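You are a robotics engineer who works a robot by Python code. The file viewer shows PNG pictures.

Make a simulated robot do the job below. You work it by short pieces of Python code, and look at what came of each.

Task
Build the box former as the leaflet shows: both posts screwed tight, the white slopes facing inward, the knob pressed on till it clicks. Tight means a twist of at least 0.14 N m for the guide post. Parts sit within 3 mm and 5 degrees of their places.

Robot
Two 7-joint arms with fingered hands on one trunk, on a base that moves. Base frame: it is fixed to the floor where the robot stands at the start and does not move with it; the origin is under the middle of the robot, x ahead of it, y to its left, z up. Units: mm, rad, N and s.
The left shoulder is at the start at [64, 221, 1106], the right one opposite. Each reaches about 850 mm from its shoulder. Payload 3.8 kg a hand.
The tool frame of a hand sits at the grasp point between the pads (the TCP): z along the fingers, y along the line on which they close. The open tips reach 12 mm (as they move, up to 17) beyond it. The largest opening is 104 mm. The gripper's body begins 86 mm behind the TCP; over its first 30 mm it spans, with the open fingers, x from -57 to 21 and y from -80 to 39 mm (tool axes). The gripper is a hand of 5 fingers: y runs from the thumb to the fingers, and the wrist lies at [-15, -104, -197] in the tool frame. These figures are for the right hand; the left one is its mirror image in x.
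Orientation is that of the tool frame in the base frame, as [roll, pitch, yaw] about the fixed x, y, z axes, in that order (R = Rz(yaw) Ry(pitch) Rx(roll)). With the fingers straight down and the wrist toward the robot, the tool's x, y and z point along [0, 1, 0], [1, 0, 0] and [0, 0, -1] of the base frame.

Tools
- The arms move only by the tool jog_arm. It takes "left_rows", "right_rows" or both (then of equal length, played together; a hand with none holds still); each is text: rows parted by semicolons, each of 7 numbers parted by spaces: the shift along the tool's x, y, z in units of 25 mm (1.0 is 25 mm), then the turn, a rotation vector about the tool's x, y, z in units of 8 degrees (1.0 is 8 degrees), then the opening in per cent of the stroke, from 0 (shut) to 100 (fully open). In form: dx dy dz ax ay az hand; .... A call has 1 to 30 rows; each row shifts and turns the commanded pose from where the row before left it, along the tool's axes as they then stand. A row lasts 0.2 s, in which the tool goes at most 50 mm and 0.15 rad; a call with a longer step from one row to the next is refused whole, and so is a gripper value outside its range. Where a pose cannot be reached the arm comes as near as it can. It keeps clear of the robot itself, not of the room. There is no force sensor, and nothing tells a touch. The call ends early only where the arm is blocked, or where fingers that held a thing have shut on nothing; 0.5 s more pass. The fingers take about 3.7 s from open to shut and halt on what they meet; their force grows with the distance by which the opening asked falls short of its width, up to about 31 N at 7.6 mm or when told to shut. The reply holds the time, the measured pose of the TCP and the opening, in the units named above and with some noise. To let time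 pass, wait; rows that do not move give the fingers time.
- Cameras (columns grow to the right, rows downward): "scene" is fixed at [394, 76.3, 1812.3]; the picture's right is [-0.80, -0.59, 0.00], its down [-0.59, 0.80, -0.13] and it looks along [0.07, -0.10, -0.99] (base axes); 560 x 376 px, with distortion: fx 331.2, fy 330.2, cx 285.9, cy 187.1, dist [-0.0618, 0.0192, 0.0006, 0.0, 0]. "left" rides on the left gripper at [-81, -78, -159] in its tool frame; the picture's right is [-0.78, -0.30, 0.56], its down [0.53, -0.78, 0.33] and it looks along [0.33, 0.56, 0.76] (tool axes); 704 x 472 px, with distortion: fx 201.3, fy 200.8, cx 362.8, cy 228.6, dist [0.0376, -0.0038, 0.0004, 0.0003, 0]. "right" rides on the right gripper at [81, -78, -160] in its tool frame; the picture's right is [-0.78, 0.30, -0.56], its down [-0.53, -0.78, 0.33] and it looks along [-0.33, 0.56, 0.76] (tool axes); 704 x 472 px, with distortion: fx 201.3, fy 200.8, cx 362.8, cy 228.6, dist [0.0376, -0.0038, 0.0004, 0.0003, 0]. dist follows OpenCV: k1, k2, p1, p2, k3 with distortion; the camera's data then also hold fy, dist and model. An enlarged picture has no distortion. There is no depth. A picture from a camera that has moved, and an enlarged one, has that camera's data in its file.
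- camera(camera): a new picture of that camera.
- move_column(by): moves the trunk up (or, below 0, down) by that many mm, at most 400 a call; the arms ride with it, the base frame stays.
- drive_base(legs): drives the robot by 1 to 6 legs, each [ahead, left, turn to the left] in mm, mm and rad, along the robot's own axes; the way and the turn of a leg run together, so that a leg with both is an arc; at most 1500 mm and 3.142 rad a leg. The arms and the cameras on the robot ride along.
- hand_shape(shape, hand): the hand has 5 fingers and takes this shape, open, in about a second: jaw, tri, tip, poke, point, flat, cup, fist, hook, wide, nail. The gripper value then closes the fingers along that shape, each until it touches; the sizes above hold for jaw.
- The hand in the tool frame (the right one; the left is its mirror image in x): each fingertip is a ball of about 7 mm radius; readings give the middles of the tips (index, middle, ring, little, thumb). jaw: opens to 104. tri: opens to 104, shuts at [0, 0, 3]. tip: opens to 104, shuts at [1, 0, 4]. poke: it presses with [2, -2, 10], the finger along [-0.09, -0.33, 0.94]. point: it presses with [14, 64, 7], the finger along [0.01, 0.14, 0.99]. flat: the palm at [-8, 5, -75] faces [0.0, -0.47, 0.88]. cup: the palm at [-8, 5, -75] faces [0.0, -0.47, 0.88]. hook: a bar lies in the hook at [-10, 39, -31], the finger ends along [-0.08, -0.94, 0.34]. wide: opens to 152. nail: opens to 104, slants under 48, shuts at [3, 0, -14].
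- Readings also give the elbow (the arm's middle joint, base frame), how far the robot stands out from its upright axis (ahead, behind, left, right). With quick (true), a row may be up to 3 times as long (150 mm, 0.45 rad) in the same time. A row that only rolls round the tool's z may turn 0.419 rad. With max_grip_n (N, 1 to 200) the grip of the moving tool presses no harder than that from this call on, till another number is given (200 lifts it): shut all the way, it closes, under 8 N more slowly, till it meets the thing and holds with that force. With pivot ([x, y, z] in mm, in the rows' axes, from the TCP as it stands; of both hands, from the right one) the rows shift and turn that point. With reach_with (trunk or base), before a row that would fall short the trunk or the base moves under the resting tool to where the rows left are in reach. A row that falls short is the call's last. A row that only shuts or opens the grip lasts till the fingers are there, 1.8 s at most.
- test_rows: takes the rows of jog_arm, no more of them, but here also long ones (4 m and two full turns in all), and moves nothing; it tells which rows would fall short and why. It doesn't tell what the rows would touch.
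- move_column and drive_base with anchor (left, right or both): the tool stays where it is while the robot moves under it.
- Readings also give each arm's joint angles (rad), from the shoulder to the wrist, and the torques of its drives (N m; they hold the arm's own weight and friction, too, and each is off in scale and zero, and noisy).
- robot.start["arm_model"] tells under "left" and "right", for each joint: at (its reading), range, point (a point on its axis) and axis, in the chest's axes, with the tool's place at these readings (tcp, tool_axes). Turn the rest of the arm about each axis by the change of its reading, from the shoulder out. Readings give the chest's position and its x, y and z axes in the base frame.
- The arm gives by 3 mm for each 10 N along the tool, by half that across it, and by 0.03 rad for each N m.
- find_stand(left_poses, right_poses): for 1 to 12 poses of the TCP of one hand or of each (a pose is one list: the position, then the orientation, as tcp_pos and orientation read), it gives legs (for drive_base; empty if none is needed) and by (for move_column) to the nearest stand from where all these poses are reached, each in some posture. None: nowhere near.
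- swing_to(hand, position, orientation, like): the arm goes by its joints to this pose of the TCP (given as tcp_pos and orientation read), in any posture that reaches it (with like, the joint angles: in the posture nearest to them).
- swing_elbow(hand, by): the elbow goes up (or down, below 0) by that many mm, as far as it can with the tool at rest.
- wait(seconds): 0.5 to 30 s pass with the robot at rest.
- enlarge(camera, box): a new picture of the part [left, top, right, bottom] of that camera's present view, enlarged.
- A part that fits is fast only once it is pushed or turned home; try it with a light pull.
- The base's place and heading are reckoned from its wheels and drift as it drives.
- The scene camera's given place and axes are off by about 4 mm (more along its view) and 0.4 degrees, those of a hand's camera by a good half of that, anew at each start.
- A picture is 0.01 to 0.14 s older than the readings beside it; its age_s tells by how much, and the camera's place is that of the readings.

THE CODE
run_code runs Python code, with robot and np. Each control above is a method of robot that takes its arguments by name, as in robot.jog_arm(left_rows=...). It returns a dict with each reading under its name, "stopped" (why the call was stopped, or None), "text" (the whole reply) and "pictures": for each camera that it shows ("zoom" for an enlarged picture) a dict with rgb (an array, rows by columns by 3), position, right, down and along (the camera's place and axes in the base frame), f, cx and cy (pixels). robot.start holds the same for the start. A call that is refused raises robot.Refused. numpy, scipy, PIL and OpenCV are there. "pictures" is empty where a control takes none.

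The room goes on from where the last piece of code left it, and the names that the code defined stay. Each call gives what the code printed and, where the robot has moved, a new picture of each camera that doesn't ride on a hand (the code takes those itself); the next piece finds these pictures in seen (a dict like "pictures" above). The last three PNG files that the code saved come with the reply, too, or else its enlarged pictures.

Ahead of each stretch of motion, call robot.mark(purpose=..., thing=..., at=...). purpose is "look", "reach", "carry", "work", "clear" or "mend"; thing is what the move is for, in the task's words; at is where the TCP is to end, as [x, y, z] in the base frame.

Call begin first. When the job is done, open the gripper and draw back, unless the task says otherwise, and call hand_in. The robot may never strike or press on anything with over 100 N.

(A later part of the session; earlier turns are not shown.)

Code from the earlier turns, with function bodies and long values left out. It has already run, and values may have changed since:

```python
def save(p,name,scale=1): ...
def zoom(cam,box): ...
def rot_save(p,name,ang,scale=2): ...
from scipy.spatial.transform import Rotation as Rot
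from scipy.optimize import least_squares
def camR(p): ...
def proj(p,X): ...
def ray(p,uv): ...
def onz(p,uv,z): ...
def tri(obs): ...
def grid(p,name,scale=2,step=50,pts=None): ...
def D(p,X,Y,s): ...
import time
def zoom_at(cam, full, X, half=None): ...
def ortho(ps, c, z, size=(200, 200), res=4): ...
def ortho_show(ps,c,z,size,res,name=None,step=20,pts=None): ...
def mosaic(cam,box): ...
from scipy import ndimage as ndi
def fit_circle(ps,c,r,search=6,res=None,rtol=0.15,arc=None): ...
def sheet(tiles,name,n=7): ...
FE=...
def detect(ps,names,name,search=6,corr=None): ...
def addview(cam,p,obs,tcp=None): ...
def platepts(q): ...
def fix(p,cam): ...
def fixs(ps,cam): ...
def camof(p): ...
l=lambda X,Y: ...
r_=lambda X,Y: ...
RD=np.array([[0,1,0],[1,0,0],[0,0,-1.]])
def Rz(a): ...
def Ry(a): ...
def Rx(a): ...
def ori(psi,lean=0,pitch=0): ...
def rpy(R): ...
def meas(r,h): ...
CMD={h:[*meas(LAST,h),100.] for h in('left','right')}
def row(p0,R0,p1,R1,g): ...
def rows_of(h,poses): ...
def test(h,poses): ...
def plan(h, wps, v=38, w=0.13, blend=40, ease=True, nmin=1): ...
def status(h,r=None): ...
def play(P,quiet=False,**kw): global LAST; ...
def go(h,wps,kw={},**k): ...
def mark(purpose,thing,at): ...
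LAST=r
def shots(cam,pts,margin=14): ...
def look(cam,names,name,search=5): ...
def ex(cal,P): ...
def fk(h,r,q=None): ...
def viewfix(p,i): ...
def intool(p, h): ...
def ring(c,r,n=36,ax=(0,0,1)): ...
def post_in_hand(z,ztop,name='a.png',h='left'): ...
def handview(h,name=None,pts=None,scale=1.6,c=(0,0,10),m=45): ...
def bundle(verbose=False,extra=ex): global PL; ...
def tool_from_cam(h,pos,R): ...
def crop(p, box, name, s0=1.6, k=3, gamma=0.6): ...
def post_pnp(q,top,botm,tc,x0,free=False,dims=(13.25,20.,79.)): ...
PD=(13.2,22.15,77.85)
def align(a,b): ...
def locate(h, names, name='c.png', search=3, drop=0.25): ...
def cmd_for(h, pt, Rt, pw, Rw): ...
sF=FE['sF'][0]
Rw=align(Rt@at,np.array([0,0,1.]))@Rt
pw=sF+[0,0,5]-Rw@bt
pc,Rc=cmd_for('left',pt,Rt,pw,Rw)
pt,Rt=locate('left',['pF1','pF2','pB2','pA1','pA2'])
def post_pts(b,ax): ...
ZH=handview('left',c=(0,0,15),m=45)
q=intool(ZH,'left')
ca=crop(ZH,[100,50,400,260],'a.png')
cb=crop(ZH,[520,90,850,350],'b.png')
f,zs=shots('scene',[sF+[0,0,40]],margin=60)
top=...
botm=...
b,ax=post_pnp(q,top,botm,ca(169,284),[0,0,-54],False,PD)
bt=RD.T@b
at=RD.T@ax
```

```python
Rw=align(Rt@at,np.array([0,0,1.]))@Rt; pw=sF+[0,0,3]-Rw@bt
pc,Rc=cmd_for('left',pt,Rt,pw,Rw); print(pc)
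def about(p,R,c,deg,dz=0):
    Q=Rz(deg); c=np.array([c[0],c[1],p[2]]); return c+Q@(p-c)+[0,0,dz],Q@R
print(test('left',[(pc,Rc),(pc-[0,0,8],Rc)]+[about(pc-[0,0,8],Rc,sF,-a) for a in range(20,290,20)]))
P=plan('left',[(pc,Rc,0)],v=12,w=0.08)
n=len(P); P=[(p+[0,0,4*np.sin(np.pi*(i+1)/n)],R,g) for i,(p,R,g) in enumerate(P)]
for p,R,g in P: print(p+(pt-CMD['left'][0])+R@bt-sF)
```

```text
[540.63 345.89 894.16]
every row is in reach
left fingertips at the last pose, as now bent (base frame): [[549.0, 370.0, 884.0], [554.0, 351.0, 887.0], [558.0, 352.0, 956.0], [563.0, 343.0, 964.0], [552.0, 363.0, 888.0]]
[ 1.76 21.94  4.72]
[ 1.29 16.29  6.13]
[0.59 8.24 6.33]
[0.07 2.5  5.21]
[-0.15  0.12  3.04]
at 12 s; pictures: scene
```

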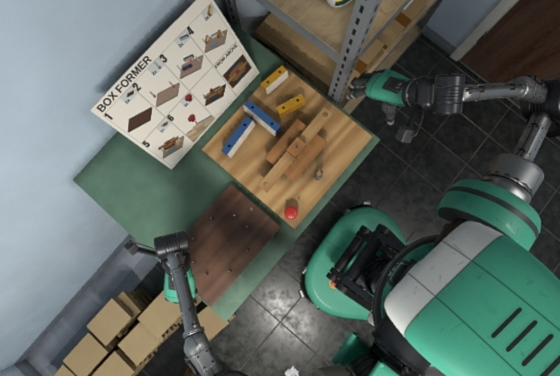

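```python
mark('mend','guide post',pc)
r=play({'left':P})
ZH=handview('left',c=(0,0,15),m=45); q=intool(ZH,'left'); grid(q,'a.png',1.6,pts=post_pts(b,ax))
pt,Rt=locate('left',['pF1','pF2','pB2','pA1','pA2'])
print('bottom vs stud',pt+Rt@bt-sF,Rt@at)
```

```text
left t 13.5 stop None pos [541.1 347.7 894.7] err [0.47 1.81 0.54] rot err mrad [ 1.34 -4.47  1.16] w 0.0
   q [2.1, 0.654, -2.19, 1.21, 1.749, -1.88, 2.44] tau [16.29, -2.87, 5.83, -3.65, -0.56, -1.1, -0.14] elbow [300.3, 378.8, 1170.7] chest [25.8, 0.6, 1113.7]
   tips [[-10.1, 0.4, 1.9], [12.0, 1.4, 0.8], [24.3, -3.8, -64.5], [36.5, -6.0, -70.8], [0.0, 1.1, -0.1]]
used ['pF1', 'pF2', 'pB2', 'pA1', 'pA2'] res [0.03 0.01 0.01 0.02 0.04] shift vs reading [ 1.05  1.8  -0.31  0.48 -0.96  0.73]
visual tcp [541.95 349.25 894.42] vs cmd [1.32 3.36 0.26] [ 1.79 -3.22  1.  ]
bottom vs stud [-0.4   1.27  3.57] [-0. -0.  1.]
at 14 s; pictures: scene, a.png, c.png
```

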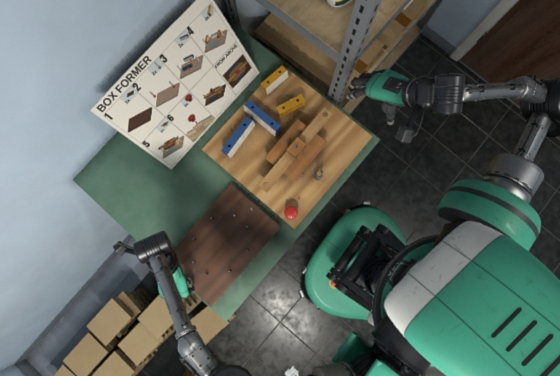

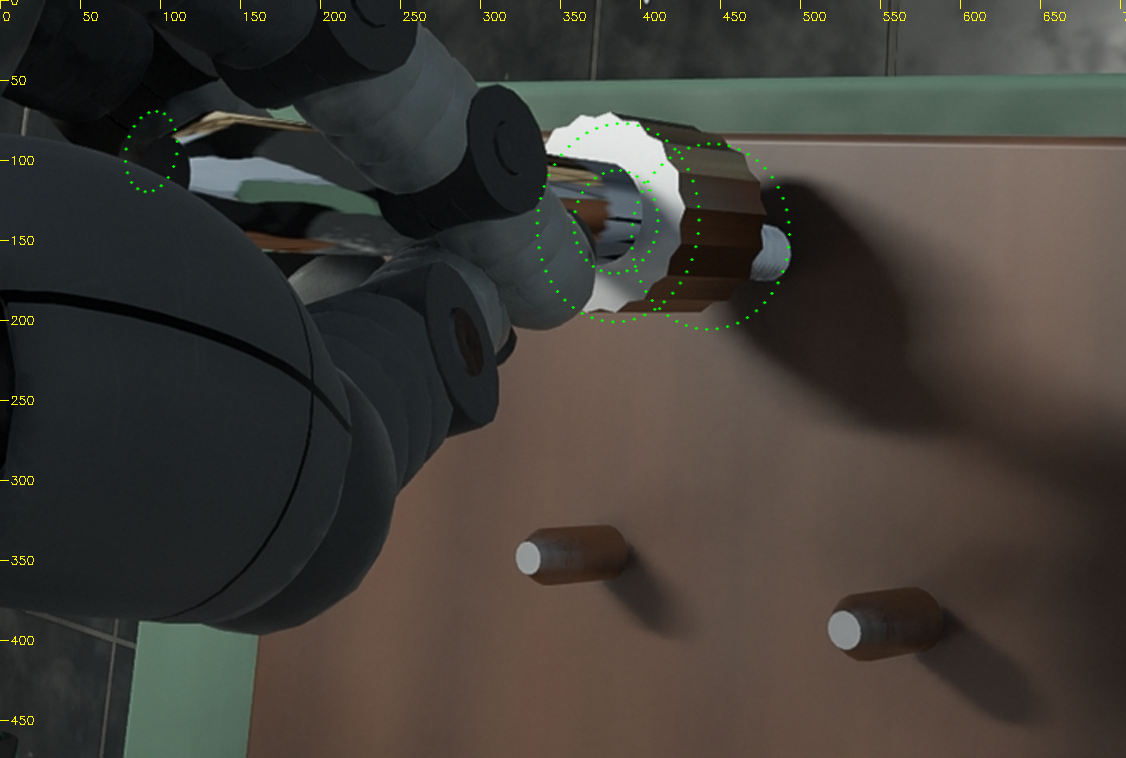

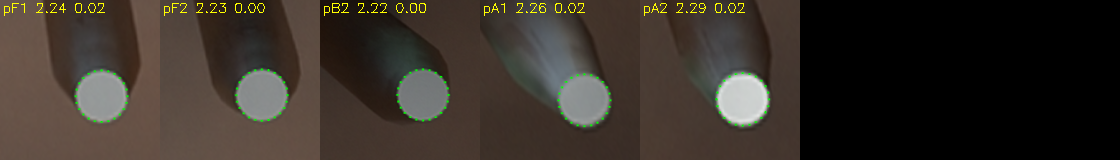

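```python
ZH=handview('left',c=(0,0,15),m=45); q=intool(ZH,'left')
ca=crop(ZH,[100,50,400,260],'a.png',gamma=0.45); cb=crop(ZH,[520,90,850,350],'b.png')
```

```text
at 14 s; pictures: a.png, b.png
```

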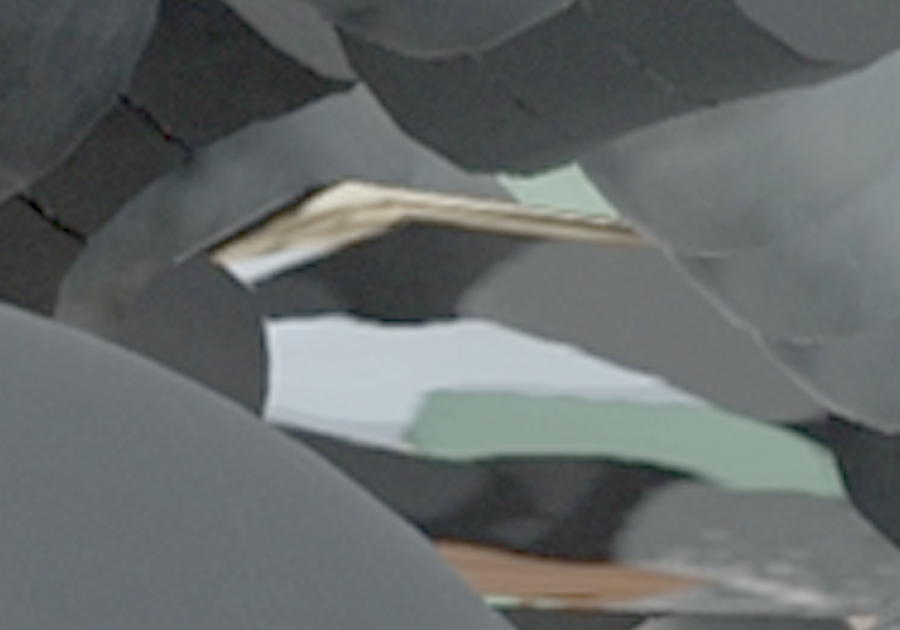

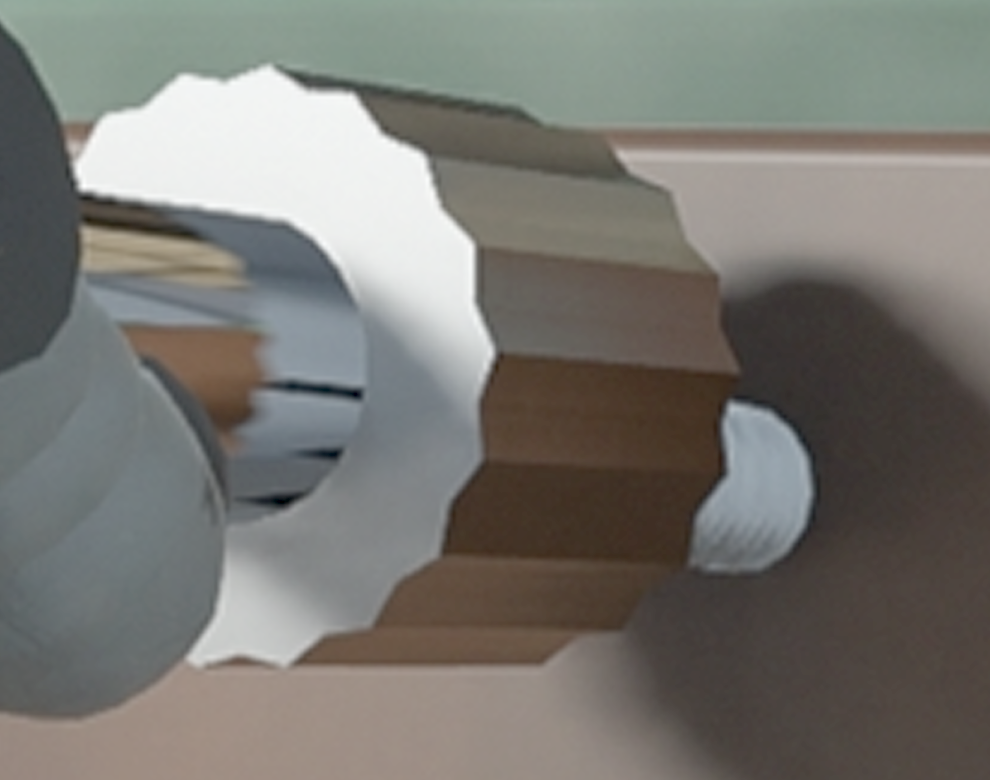

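```python
top={i:cb(*u) for i,u in enumerate([(102,116),(183,73),(270,65),(355,93),(427,154),(477,246),(496,353),(482,462),(440,558),(372,628),(288,667),(197,668)])}
botm={i+2:cb(*u) for i,u in enumerate([(521,107),(605,132),(671,190),(719,275),(739,375),(728,474),(688,564),(623,630),(542,665)])}
b,ax=post_pnp(q,top,botm,ca(193,370),[15,-10,-54],False,PD); bt=RD.T@b; at=RD.T@ax; print(bt,at,np.degrees(np.arccos(-at[2])),'top',bt+100*at)
print('bottom vs stud',pt+Rt@bt-sF,'axis',np.degrees(Rt@at))
```

```text
rms px 0.33098205512546675 []
[-10.05  21.56  54.68] [ 0.15 -0.12 -0.98] 11.204304257243544 top [  4.87   9.11 -43.41]
bottom vs stud [-4.23  3.61  4.09] axis [ 3.61 -2.94 57.11]
at 14 s; pictures: none, as the robot has not moved
```

```python
Rw=align(Rt@at,np.array([0,0,1.]))@Rt; pw=sF+[0,0,1.5]-Rw@bt
pc,Rc=cmd_for('left',pt,Rt,pw,Rw); print(pc)
mark('mend','guide post',pc)
r=go('left',[(pc,Rc,0)],v=10,w=0.08)
ZH=handview('left',c=(0,0,15),m=45); q=intool(ZH,'left')
pt,Rt=locate('left',['pF1','pF2','pB2','pA1','pA2'],'d.png')
grid(q,'c.png',1.6,pts=post_pts(b,ax))
print('bottom vs stud',pt+Rt@bt-sF,Rt@at)
ca=crop(ZH,[100,50,400,260],'a.png',gamma=0.45); cb=crop(ZH,[520,90,850,350],'b.png')
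```

```text
[541.25 345.22 892.82]
left t 14.6 stop None pos [540.1 345.5 893.9] err [-1.15  0.28  1.08] rot err mrad [-1.59  2.16  1.89] w 0.0
   q [2.145, 0.705, -2.21, 1.276, 1.775, -1.812, 2.456] tau [15.53, -2.35, 5.53, -3.24, -0.39, -0.54, -0.09] elbow [293.1, 394.0, 1179.4] chest [24.3, -0.4, 1111.6]
   tips [[-10.1, 0.4, 1.9], [12.0, 1.4, 0.8], [24.3, -3.8, -64.5], [36.5, -6.0, -70.8], [0.2, 1.9, -0.7]]
used ['pF1', 'pF2', 'pB2', 'pA1', 'pA2'] res [0.02 0.01 0.01 0.02 0.03] shift vs reading [ 0.69  2.63  0.71  0.09 -0.1   0.79]
visual tcp [542.33 347.85 894.3 ] vs cmd [1.07 2.63 1.48] [-0.75  1.72  0.39]
bottom vs stud [-0.51 -0.87  2.72] [0. 0. 1.]
at 15 s; pictures: scene, c.png, a.png, b.png
```

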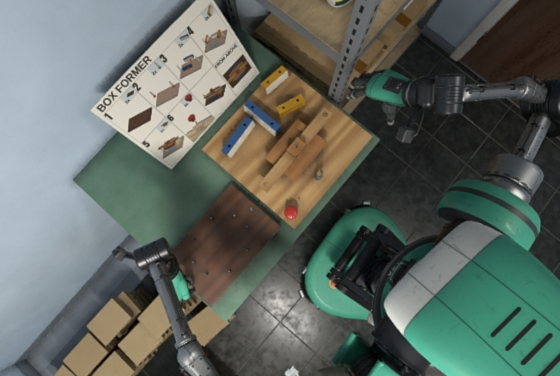

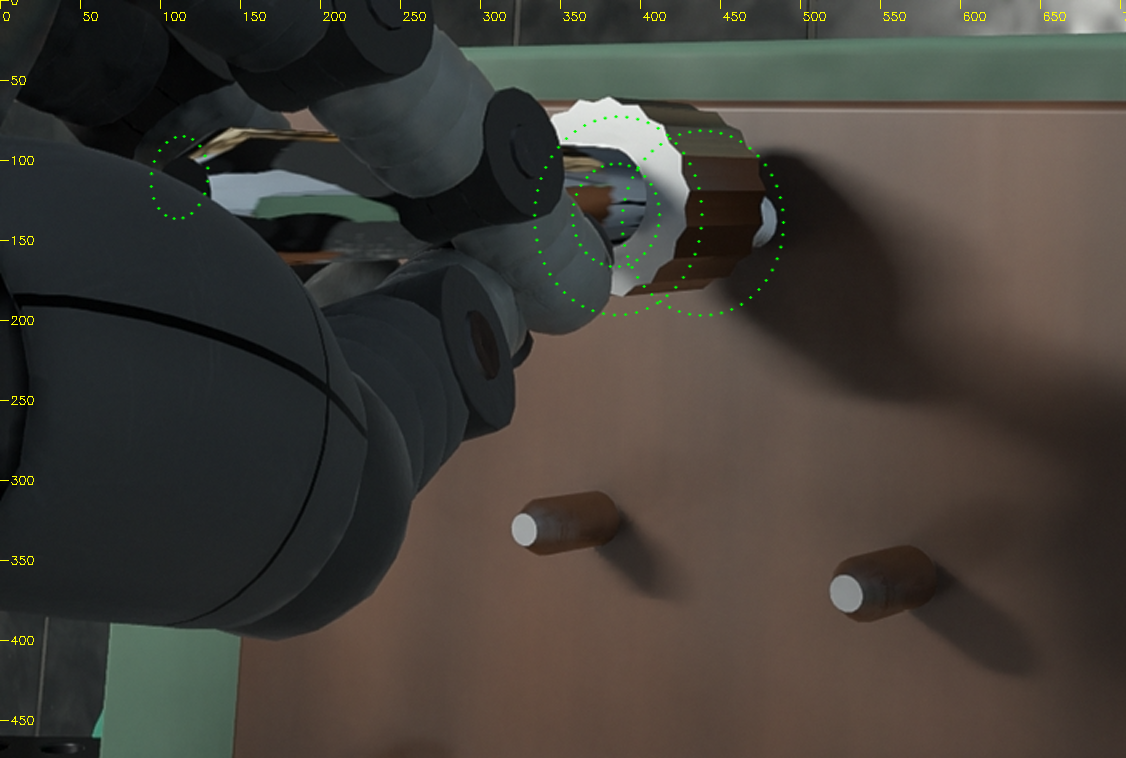

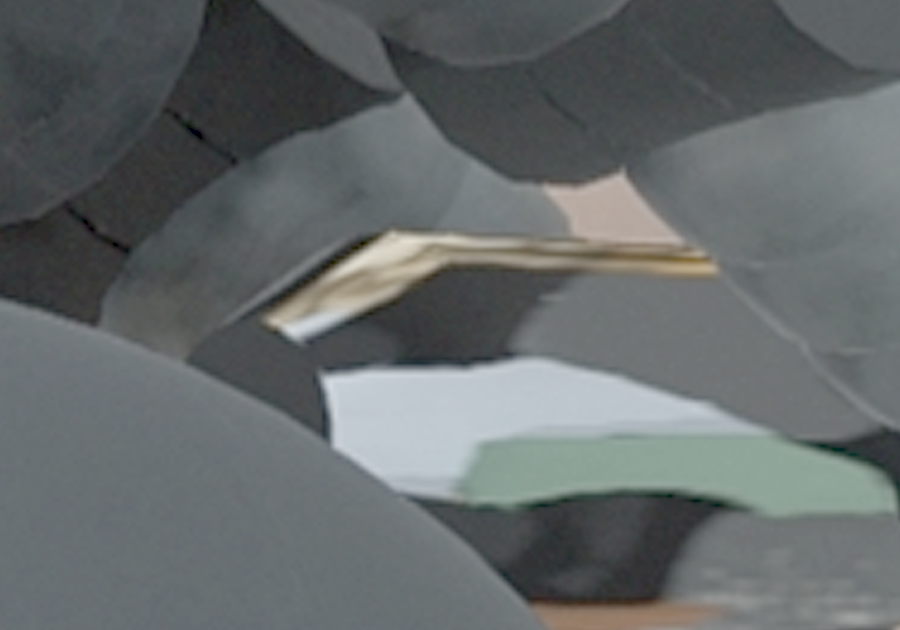

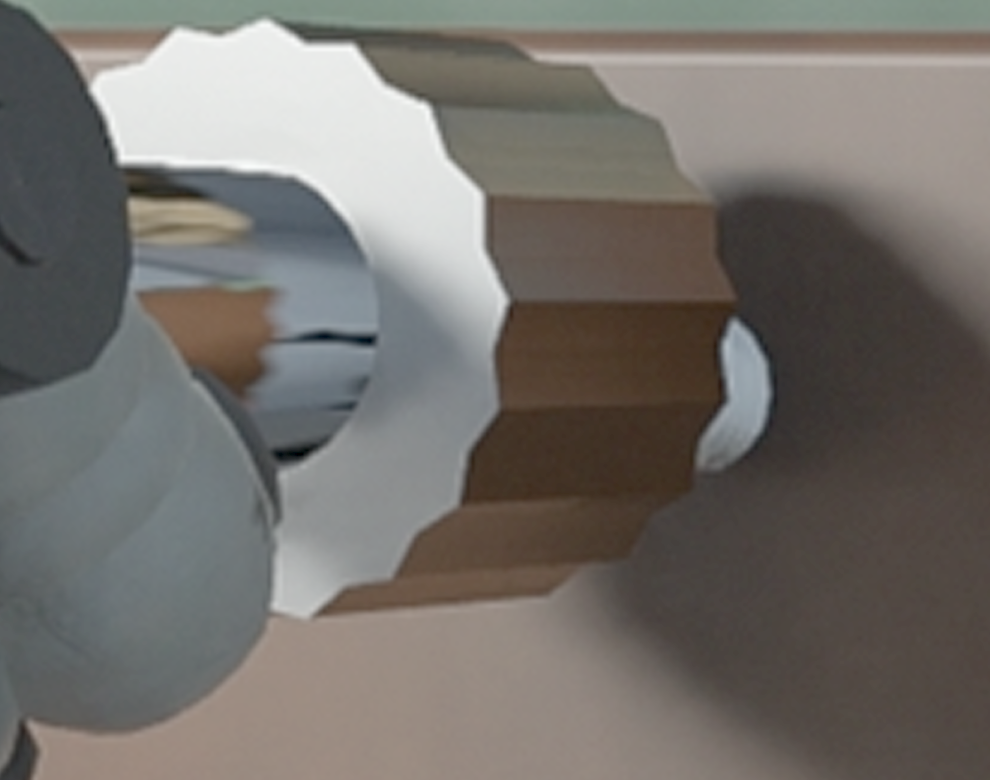

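```python
bt0,at0=bt.copy(),at.copy()
top={i:cb(*u) for i,u in enumerate([(100,72),(178,28),(266,19),(354,44),(431,104),(486,194),(510,300),(500,409),(461,505),(394,578),(310,619)])}
botm={i+2:cb(*u) for i,u in enumerate([(505,40),(590,64),(661,120),(713,203),(737,301),(729,400),(693,490),(629,558),(550,594)])}
b,ax=post_pnp(q,top,botm,ca(249,430),[15,-10,-54],False,PD); bt=RD.T@b; at=RD.T@ax; print(bt,at,np.degrees(np.arccos(-at[2])),'top',bt+100*at)
print('bottom vs stud',pt+Rt@bt-sF,'axis',np.degrees(Rt@at),'drift',bt-bt0,Rt@(bt-bt0))
```

```text
rms px 0.27956509572693083 []
[-9.39 25.88 53.64] [ 0.14 -0.19 -0.97] 13.626961751271324 top [  4.8    7.08 -43.55]
bottom vs stud [-3.14  2.73  3.31] axis [ 2.4  -2.89 57.17] drift [ 0.66  4.32 -1.04] [-2.63  3.6   0.59]
at 15 s; pictures: none, as the robot has not moved
```

```python
bl=bt+0.35*(bt-bt0); al=at+0.35*(at-at0); al/=np.linalg.norm(al)
Rw=align(Rt@al,np.array([0,0,1.]))@Rt; pw=sF+[0,0,1.5]-Rw@bl
pc,Rc=cmd_for('left',pt,Rt,pw,Rw); print(pc)
mark('mend','guide post',pc-[0,0,6])
r=play({'left':[(pc,Rc,0),(pc-[0,0,6],Rc,0)]})
ZH=handview('left',c=(0,10,15),m=45); q=intool(ZH,'left')
pt,Rt=locate('left',['pF1','pF2','pB2','pA1','pA2'],'d.png')
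def w2h(X): return RD@(Rt.T@(np.array(X)-pt))
grid(q,'c.png',1.6,pts=post_pts(w2h(sF-[0,0,4]),RD@Rt.T@[0,0,1]))
ca=crop(ZH,[100,100,400,310],'a.png',gamma=0.45); cb=crop(ZH,[520,110,850,400],'b.png')
```

```text
[542.14 345.23 892.35]
left t 15.4 stop None pos [541.2 346.3 889.9] err [-0.94  1.07  3.55] rot err mrad [ 2.28  4.81 -0.04] w 0.0
   q [2.15, 0.768, -2.189, 1.326, 1.772, -1.752, 2.463] tau [12.33, -3.2, 4.88, -3.57, -0.61, 0.92, -0.01] elbow [281.2, 405.5, 1174.5] chest [24.0, -0.5, 1111.9]
   tips [[-11.6, 1.3, 3.3], [8.8, 2.2, 2.3], [24.3, -3.8, -64.5], [36.5, -6.0, -70.8], [-0.2, 2.5, -0.6]]
used ['pF1', 'pF2', 'pB2', 'pA1', 'pA2'] res [0.04 0.01 0.03 0.02 0.03] shift vs reading [ 1.73  1.74  0.05  1.13 -0.34 -0.53]
visual tcp [542.58 347.44 890.66] vs cmd [0.44 2.21 4.31] [3.95 3.31 1.58]
at 15 s; pictures: scene, c.png, a.png, b.png
```

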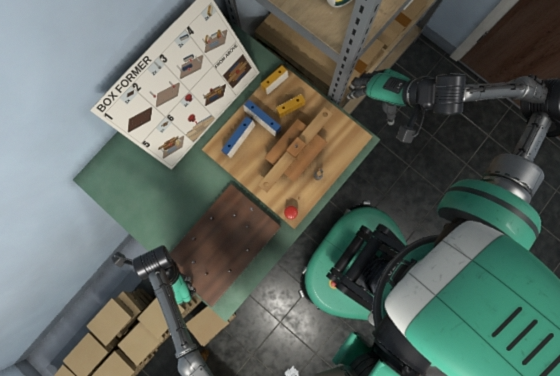

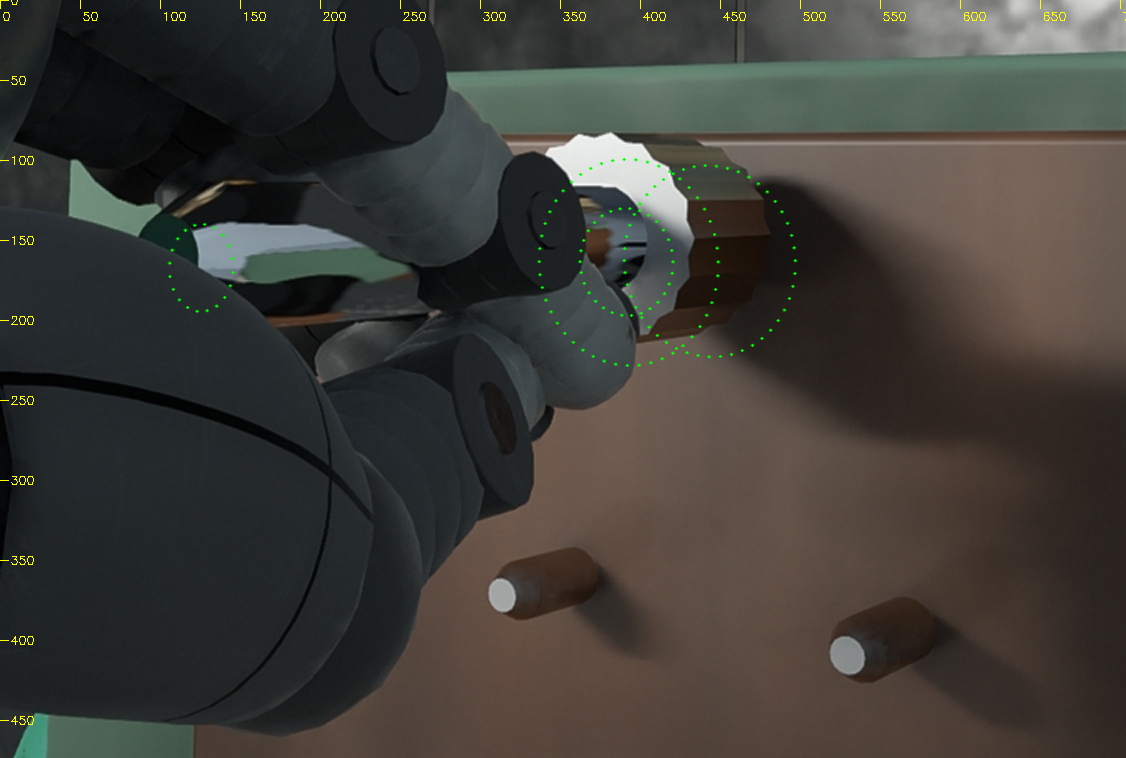

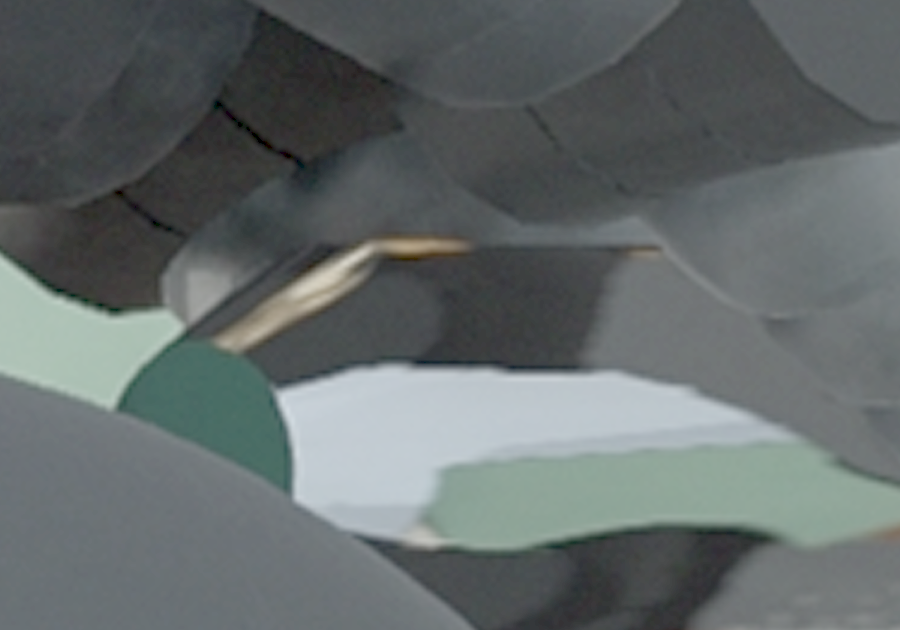

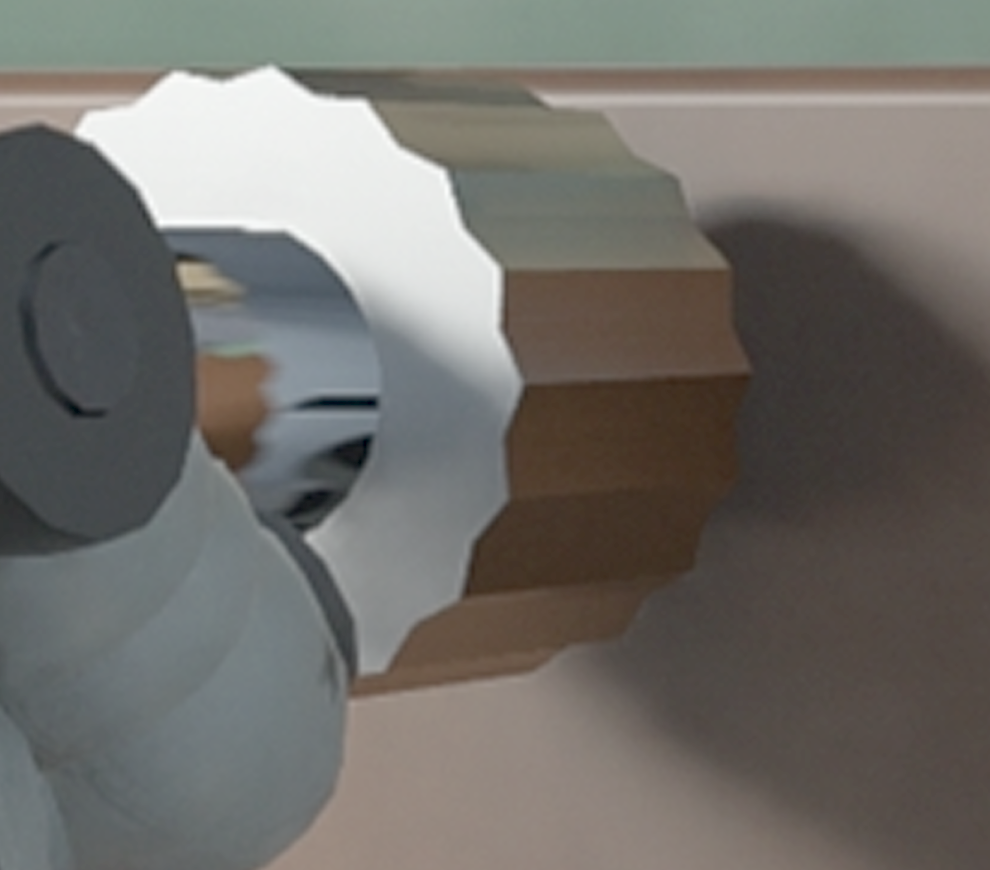

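```python
bt0,at0=bt.copy(),at.copy()
top={i:cb(*u) for i,u in enumerate([(87,115),(175,70),(272,65),(367,99),(447,169),(503,269),(523,383),(510,498),(464,597),(389,671)])}
botm={i+2:cb(*u) for i,u in enumerate([(510,78),(600,111),(677,176),(729,268),(751,372),(740,476),(695,569),(625,638),(535,672)])}
b,ax=post_pnp(q,top,botm,ca(202,469),[15,-10,-54],False,PD); bt=RD.T@b; at=RD.T@ax; print(bt,at,np.degrees(np.arccos(-at[2])),'top',bt+100*at)
print('bottom vs stud',pt+Rt@bt-sF,'axis',np.degrees(Rt@at),'drift',bt-bt0,Rt@(bt-bt0))
```

```text
rms px 0.29511038527662775 []
[-10.43  29.29  48.02] [ 0.12 -0.24 -0.96] 15.679129257542598 top [  2.     5.29 -48.26]
bottom vs stud [-0.44  3.35  2.93] axis [ 1.67 -1.39 57.25] drift [-1.04  3.4  -5.62] [-0.62  4.76  4.6 ]
at 15 s; pictures: none, as the robot has not moved
```

```python
PD=(13.38,22.45,78.9)
b,ax=post_pnp(q,top,botm,ca(202,469),[15,-10,-54],False,PD); bt=RD.T@b; at=RD.T@ax
print('bottom vs stud',pt+Rt@bt-sF,'axis',np.degrees(Rt@at))
def post_pts(b,ax): return ring(b,13.1,48,ax)+ring(b+ax*22.45,13.1,48,ax)+ring(b+ax*22.45,6.75,30,ax)+ring(b+ax*101.35,4,20,ax)
off=(pt+Rt@bt-sF)*[1,1,0]; lead=np.array([0.5,-0.7,0])
Rw=align(Rt@at,np.array([0,0,1.]))@Rt; pw=sF+lead-Rw@bt
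pc,Rc=cmd_for('left',pt,Rt,pw,Rw); print(pc,CMD['left'][0])
p0,R0c=CMD['left'][:2]
mark('mend','guide post',pc)
r=play({'left':[(p0+[0,0,4],R0c,0),(pc+[0,0,4],Rc,0),(pc+[0,0,-1],Rc,0)]})
def postcheck(c=(0,10,15),boxa=[100,100,400,310],boxb=[520,110,850,400],names=['pF1','pF2','pB2','pA1','pA2'],stud=None,dz=0):
    global ZH,q,pt,Rt,ca,cb
    ZH=handview('left',c=c,m=45); q=intool(ZH,'left')
    pt,Rt=locate('left',names,'d.png')
    grid(q,'c.png',1.6,pts=post_pts(w2h((sF if stud is None else stud)+[0,0,dz]),RD@Rt.T@[0,0,1]))
    if boxa: ca=crop(ZH,boxa,'a.png',gamma=0.45); cb=crop(ZH,boxb,'b.png')
postcheck()
```

```text
rms px 0.294658146733778 []
bottom vs stud [-2.01  3.43 -0.  ] axis [ 1.66 -1.39 57.25]
[542.98 342.5  886.98] [542.14 345.23 886.35]
left t 16.4 stop None pos [542.9 341.9 888.5] err [-0.08 -0.6   2.52] rot err mrad [2.09 3.9  1.71] w 0.0
   q [2.152, 0.794, -2.175, 1.354, 1.766, -1.726, 2.473] tau [13.68, -3.51, 5.55, -2.79, -0.33, -0.34, -0.06] elbow [276.5, 410.0, 1172.0] chest [24.7, -0.3, 1112.0]
   tips [[-8.1, 1.3, 2.9], [12.1, -1.5, 0.9], [24.3, -3.8, -64.5], [36.5, -6.0, -70.8], [-0.1, 3.3, -2.9]]
used ['pF1', 'pF2', 'pB2', 'pA1', 'pA2'] res [0.02 0.01 0.02 0.02 0.02] shift vs reading [ 0.83  1.21  0.47 -0.24 -0.31  0.24]
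visual tcp [544.23 345.21 888.87] vs cmd [1.25 2.71 2.89] [5.09 5.14 0.56]
at 16 s; pictures: scene, c.png, a.png, b.png
```

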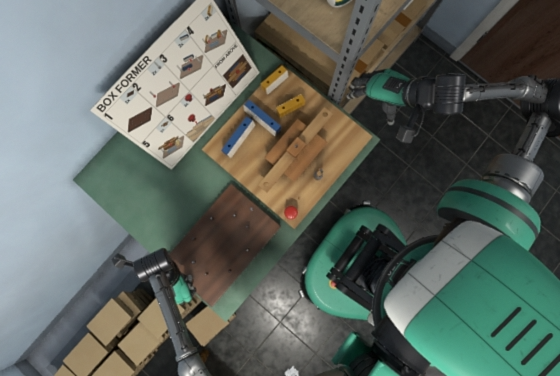

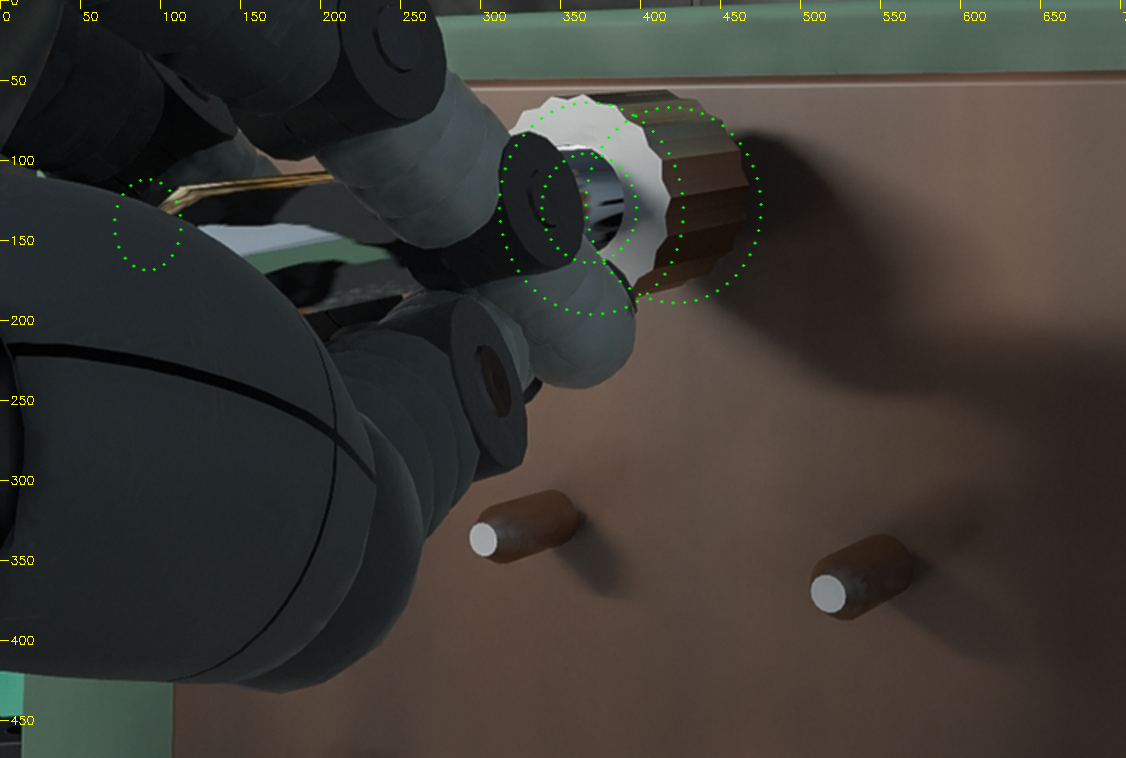

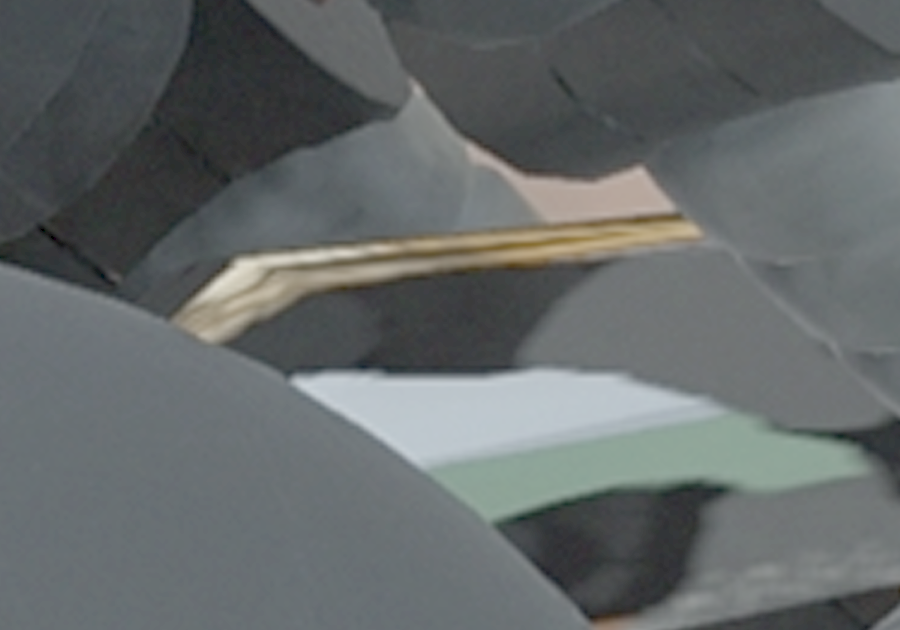

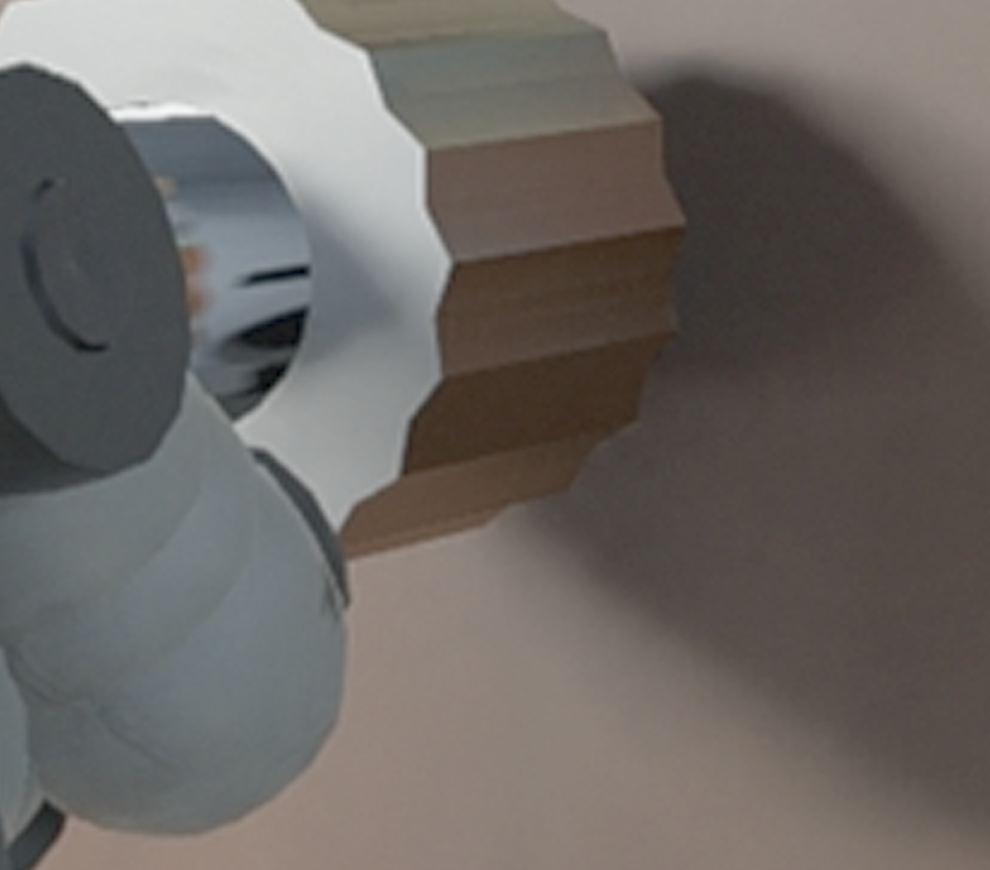

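```python
from scipy.optimize import differential_evolution, minimize
def grads(p,sig):
    f=ndi.gaussian_filter(np.sqrt(p['rgb'].astype(float)+5),(sig,sig,0)); gy,gx=np.gradient(f,axis=(0,1))
    k=sig**2
    return [(gx*gx).sum(2)*k,(gx*gy).sum(2)*k,(gy*gy).sum(2)*k]
def edge_score(q,G,P,T,sat=0.35):
    uv=proj(q,P); t=proj(q,P+0.1*T)-uv; t/=np.linalg.norm(t,axis=1)[:,None]+1e-12; nx,ny=-t[:,1],t[:,0]
    g=[ndi.map_coordinates(a,[uv[:,1],uv[:,0]],order=1) for a in G]
    m=np.sqrt(np.maximum(g[0]*nx*nx+2*g[1]*nx*ny+g[2]*ny*ny,0))
    return np.log1p(m/sat)
def post_model(x,cam):
    b=x[:3]; ax=np.array([x[3]/100,x[4]/100,1]);ax/=np.linalg.norm(ax)
    u=cam-b; u=u-ax*(u@ax); dist=np.linalg.norm(u); u/=dist; v=np.cross(ax,u)
    def zig(th):
        ph=((th-x[5])/20)%1; r=PD[0]-0.72*(1-abs(2*ph-1)); a=np.radians(th); return r[:,None]*(np.cos(a)[:,None]*u+np.sin(a)[:,None]*v)
    def cir(th,r): a=np.radians(th); return r*(np.cos(a)[:,None]*u+np.sin(a)[:,None]*v)
    P=[];T=[]
    for th,f,h in((np.arange(-140,140,1.3),zig,PD[1]),(np.arange(-80,80,1.3),zig,0),(np.arange(-80,80,3.),lambda t:cir(t,6.72),PD[1]),(np.arange(-180,180,4.),lambda t:cir(t,3.99),PD[1]+PD[2])):
        P.append(b+ax*h+f(th)); T.append((f(th+0.2)-f(th-0.2))*10)
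    a=np.degrees(np.arccos(6.72/dist))
    for s in(-1,1):
        hs=np.arange(24,90,1.); P.append(b+hs[:,None]*ax+cir(np.array([s*a]),6.72)); T.append(np.tile(ax,(len(hs),1)))
    return np.vstack(P),np.vstack(T),ax
def post_fit(q,b0,ax0,rng=(5,5,4,9),name='a.png'):
    x0=np.r_[b0,100*ax0[:2]/ax0[2],10]; w=np.r_[rng[:3],rng[3],rng[3],12]
    G=grads(q,2.0); f=lambda x:-edge_score(q,G,*post_model(x,q['position'])[:2]).mean()
    s=differential_evolution(f,list(zip(x0-w,x0+w)),popsize=25,maxiter=120,tol=2e-3,seed=1,polish=False,recombination=0.9)
    G=grads(q,0.9); s=minimize(f,s.x,method='Nelder-Mead',options=dict(initial_simplex=s.x+np.vstack([np.zeros(6),np.eye(6)*0.3]),xatol=1e-2,fatol=1e-5,maxfev=2000))
    P,T,ax=post_model(s.x,q['position']); grid(q,name,1.6,pts=P[::3]); print('score',-s.fun,'phase',s.x[5]%20)
    return s.x[:3],ax
def postnow(stud,dz=0,**k):
    global b,ax,bt,at
    b,ax=post_fit(q,w2h(stud+[0,0,dz]),RD@Rt.T@np.array([0,0,1.]),**k); bt=RD.T@b; at=RD.T@ax
    print('in tool',bt,at,'bottom vs stud',pt+Rt@bt-stud,'axis',np.degrees(Rt@at)[:2])
t=time.time(); postnow(sF); print(time.time()-t)
```

```text
score 1.0098753357293004 phase 12.84547567428919
in tool [-7.3  34.79 49.75] [ 0.17 -0.29 -0.94] bottom vs stud [-2.67  2.6  -2.  ] axis [-0.52 -4.17]
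2.434682607650757
at 16 s; pictures: a.png
```

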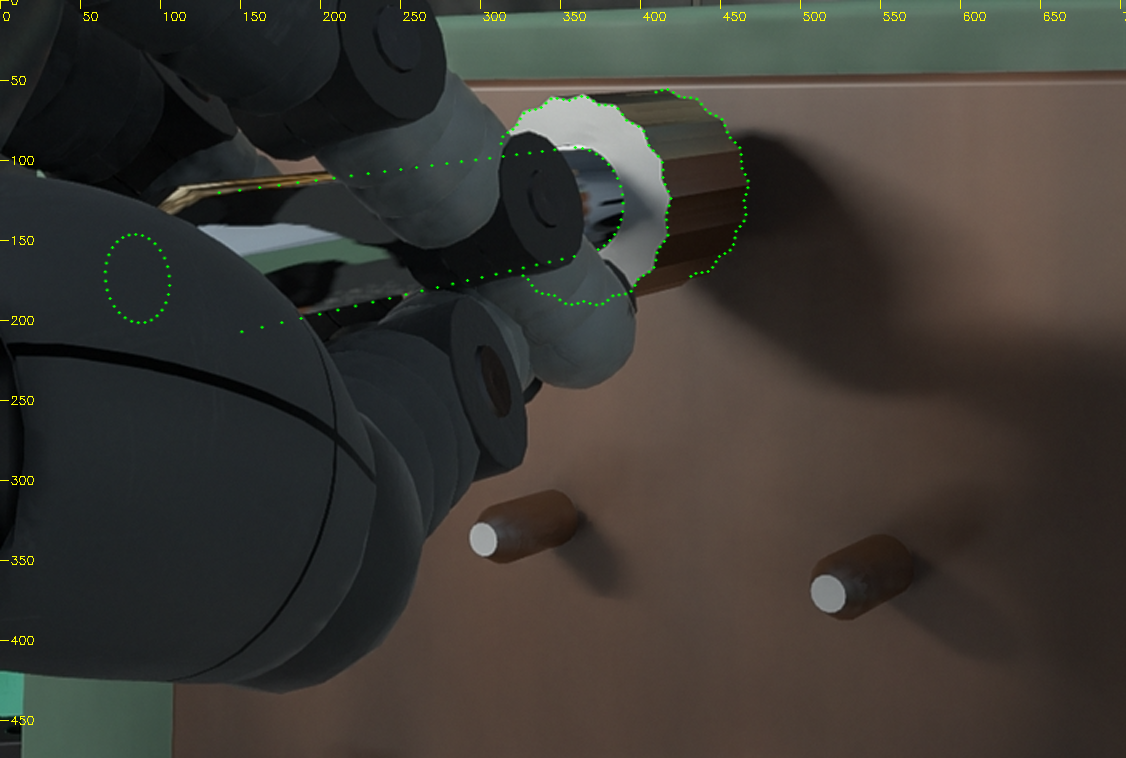

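```python
bw=pt+Rt@bt; cam=pt+Rt@RD.T@q['position']; bw=cam+(bw-cam)*(sF[2]-0.7-cam[2])/(bw[2]-cam[2]); bt=Rt.T@(bw-pt)
lead=np.array([0.8,-1.4,2.0])
Rw=align(Rt@at,np.array([0,0,1.]))@Rt; pw=sF+lead-Rw@bt
pc=pw-np.array([1.2,2.6,0.8]); Rc=Rw@Rt.T@CMD['left'][1]; print(pc,CMD['left'][0])
p0,R0c=CMD['left'][:2]
mark('mend','guide post',pc)
r=play({'left':[(p0+[0,0,5],R0c,0),(pc,Rc,0)]},max_grip_n=13)
postcheck(boxa=None); postnow(sF,2,rng=(7,7,5,12))
```

```text
[546.35 342.74 891.94] [542.98 342.5  885.98]
left t 17.3 stop None pos [546.7 342.5 891.2] err [ 0.35 -0.24 -0.74] rot err mrad [2.96 0.13 0.51] w 0.0
   q [2.138, 0.806, -2.147, 1.311, 1.805, -1.723, 2.416] tau [15.07, -3.62, 6.55, -3.26, -0.42, -0.52, -0.17] elbow [273.1, 412.7, 1170.5] chest [25.1, 0.1, 1111.9]
   tips [[-9.6, 2.0, 3.2], [10.2, 2.2, 1.4], [24.3, -3.8, -64.5], [36.5, -6.0, -70.8], [-0.5, 3.6, -0.7]]
used ['pF1', 'pF2', 'pB2', 'pA1', 'pA2'] res [0.02 0.03 0.03 0.   0.02] shift vs reading [ 0.1   1.54 -0.96  0.46  0.38 -0.04]
visual tcp [548.2  344.69 892.47] vs cmd [1.86 1.95 0.53] [ 2.74 -0.8   0.34]
score 0.8983560967042032 phase 6.958703165390709
in tool [-14.12  35.77  51.6 ] [ 0.17 -0.28 -0.94] bottom vs stud [ 6.63  0.99 -2.8 ] axis [-0.88  0.81]
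at 17 s; pictures: scene, d.png, c.png, a.png
```

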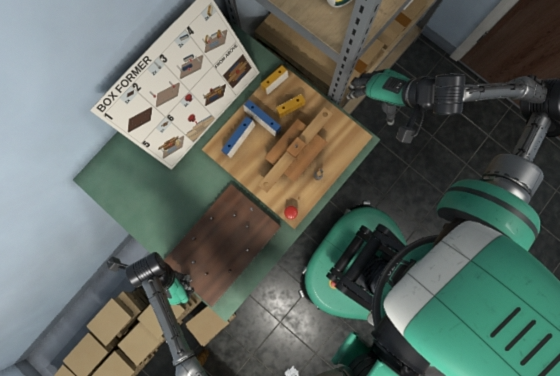

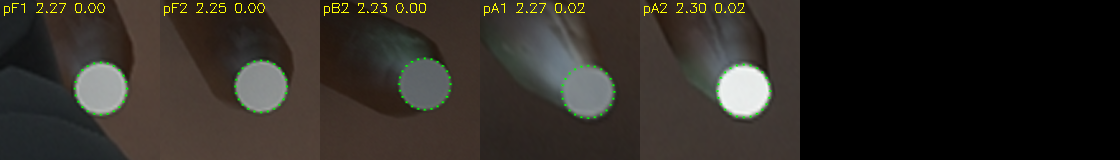

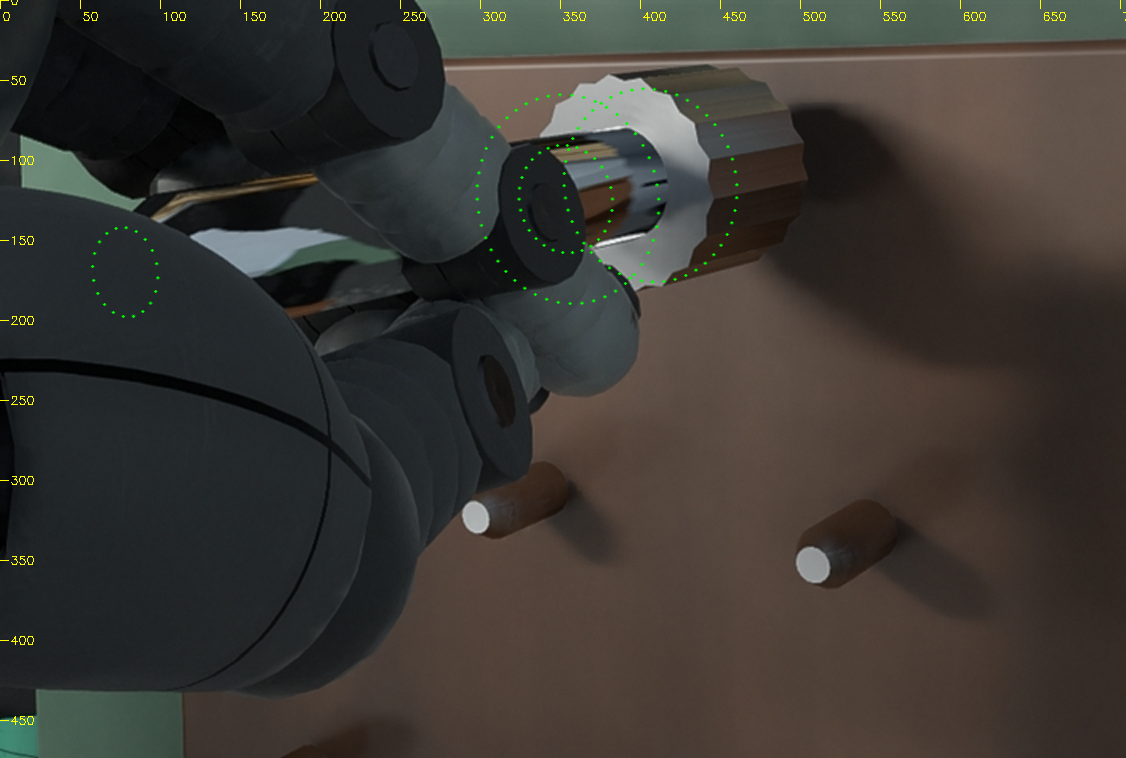

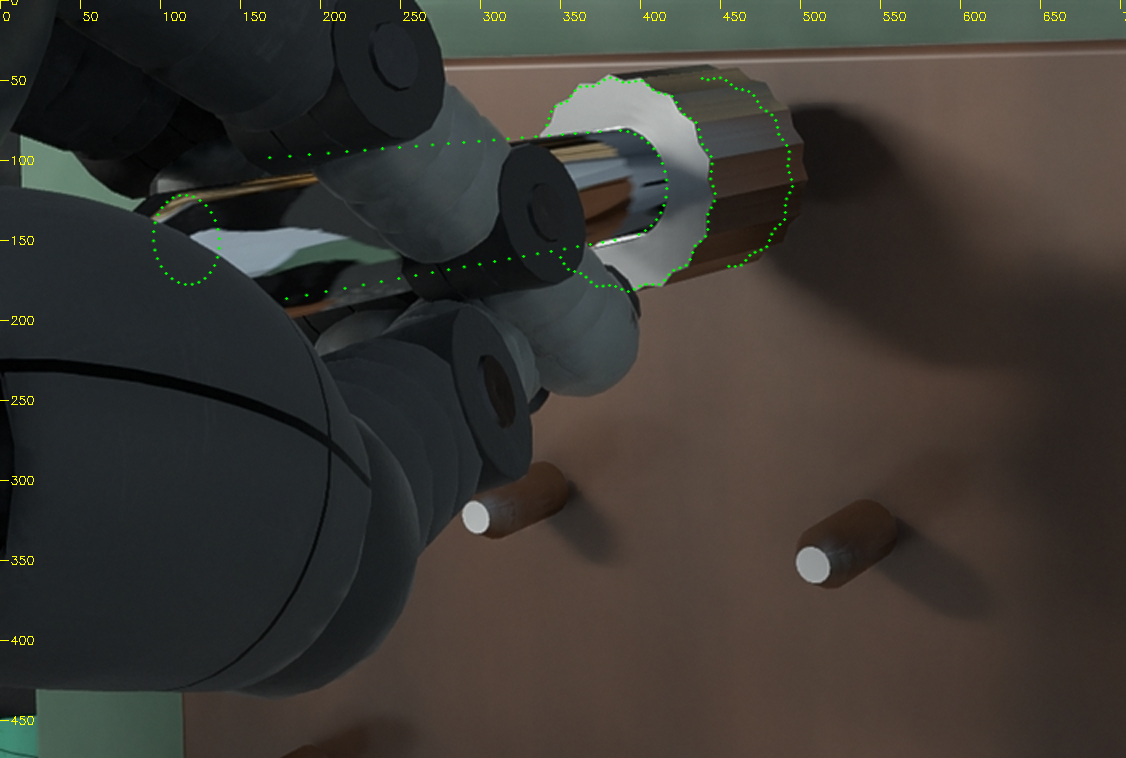

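```python
src=post_model
def post_model(x,cam,rs=6.85):
    b=x[:3]; ax=np.array([x[3]/100,x[4]/100,1]);ax/=np.linalg.norm(ax)
    u=cam-b; u=u-ax*(u@ax); dist=np.linalg.norm(u); u/=dist; v=np.cross(ax,u)
    def zig(th):
        ph=((th-x[5])/20)%1; r=PD[0]-0.72*(1-abs(2*ph-1)); a=np.radians(th); return r[:,None]*(np.cos(a)[:,None]*u+np.sin(a)[:,None]*v)
    def cir(th,r): a=np.radians(th); return r*(np.cos(a)[:,None]*u+np.sin(a)[:,None]*v)
    P=[];T=[]
    for th,f,h in((np.arange(-140,140,1.3),zig,PD[1]),(np.arange(-80,80,1.3),zig,0),(np.arange(-80,80,3.),lambda t:cir(t,rs),PD[1]),(np.arange(-180,180,4.),lambda t:cir(t,3.99),PD[1]+PD[2])):
        P.append(b+ax*h+f(th)); T.append((f(th+0.2)-f(th-0.2))*10)
    a=np.degrees(np.arccos(rs/dist))
    for s in(-1,1):
        hs=np.arange(24,90,1.); P.append(b+hs[:,None]*ax+cir(np.array([s*a]),rs)); T.append(np.tile(ax,(len(hs),1)))
    return np.vstack(P),np.vstack(T),ax
postnow(sF+[10,0,0],1,rng=(5,5,5,18)); print(pt+Rt@bt-sF)
```

```text
score 1.153438779656926 phase 3.163159571866548
in tool [-17.79  33.73  48.07] [ 0.28 -0.27 -0.92] bottom vs stud [0.83 2.17 0.54] axis [-6.6  -1.63]
[10.83  2.17  0.54]
at 17 s; pictures: a.png
```

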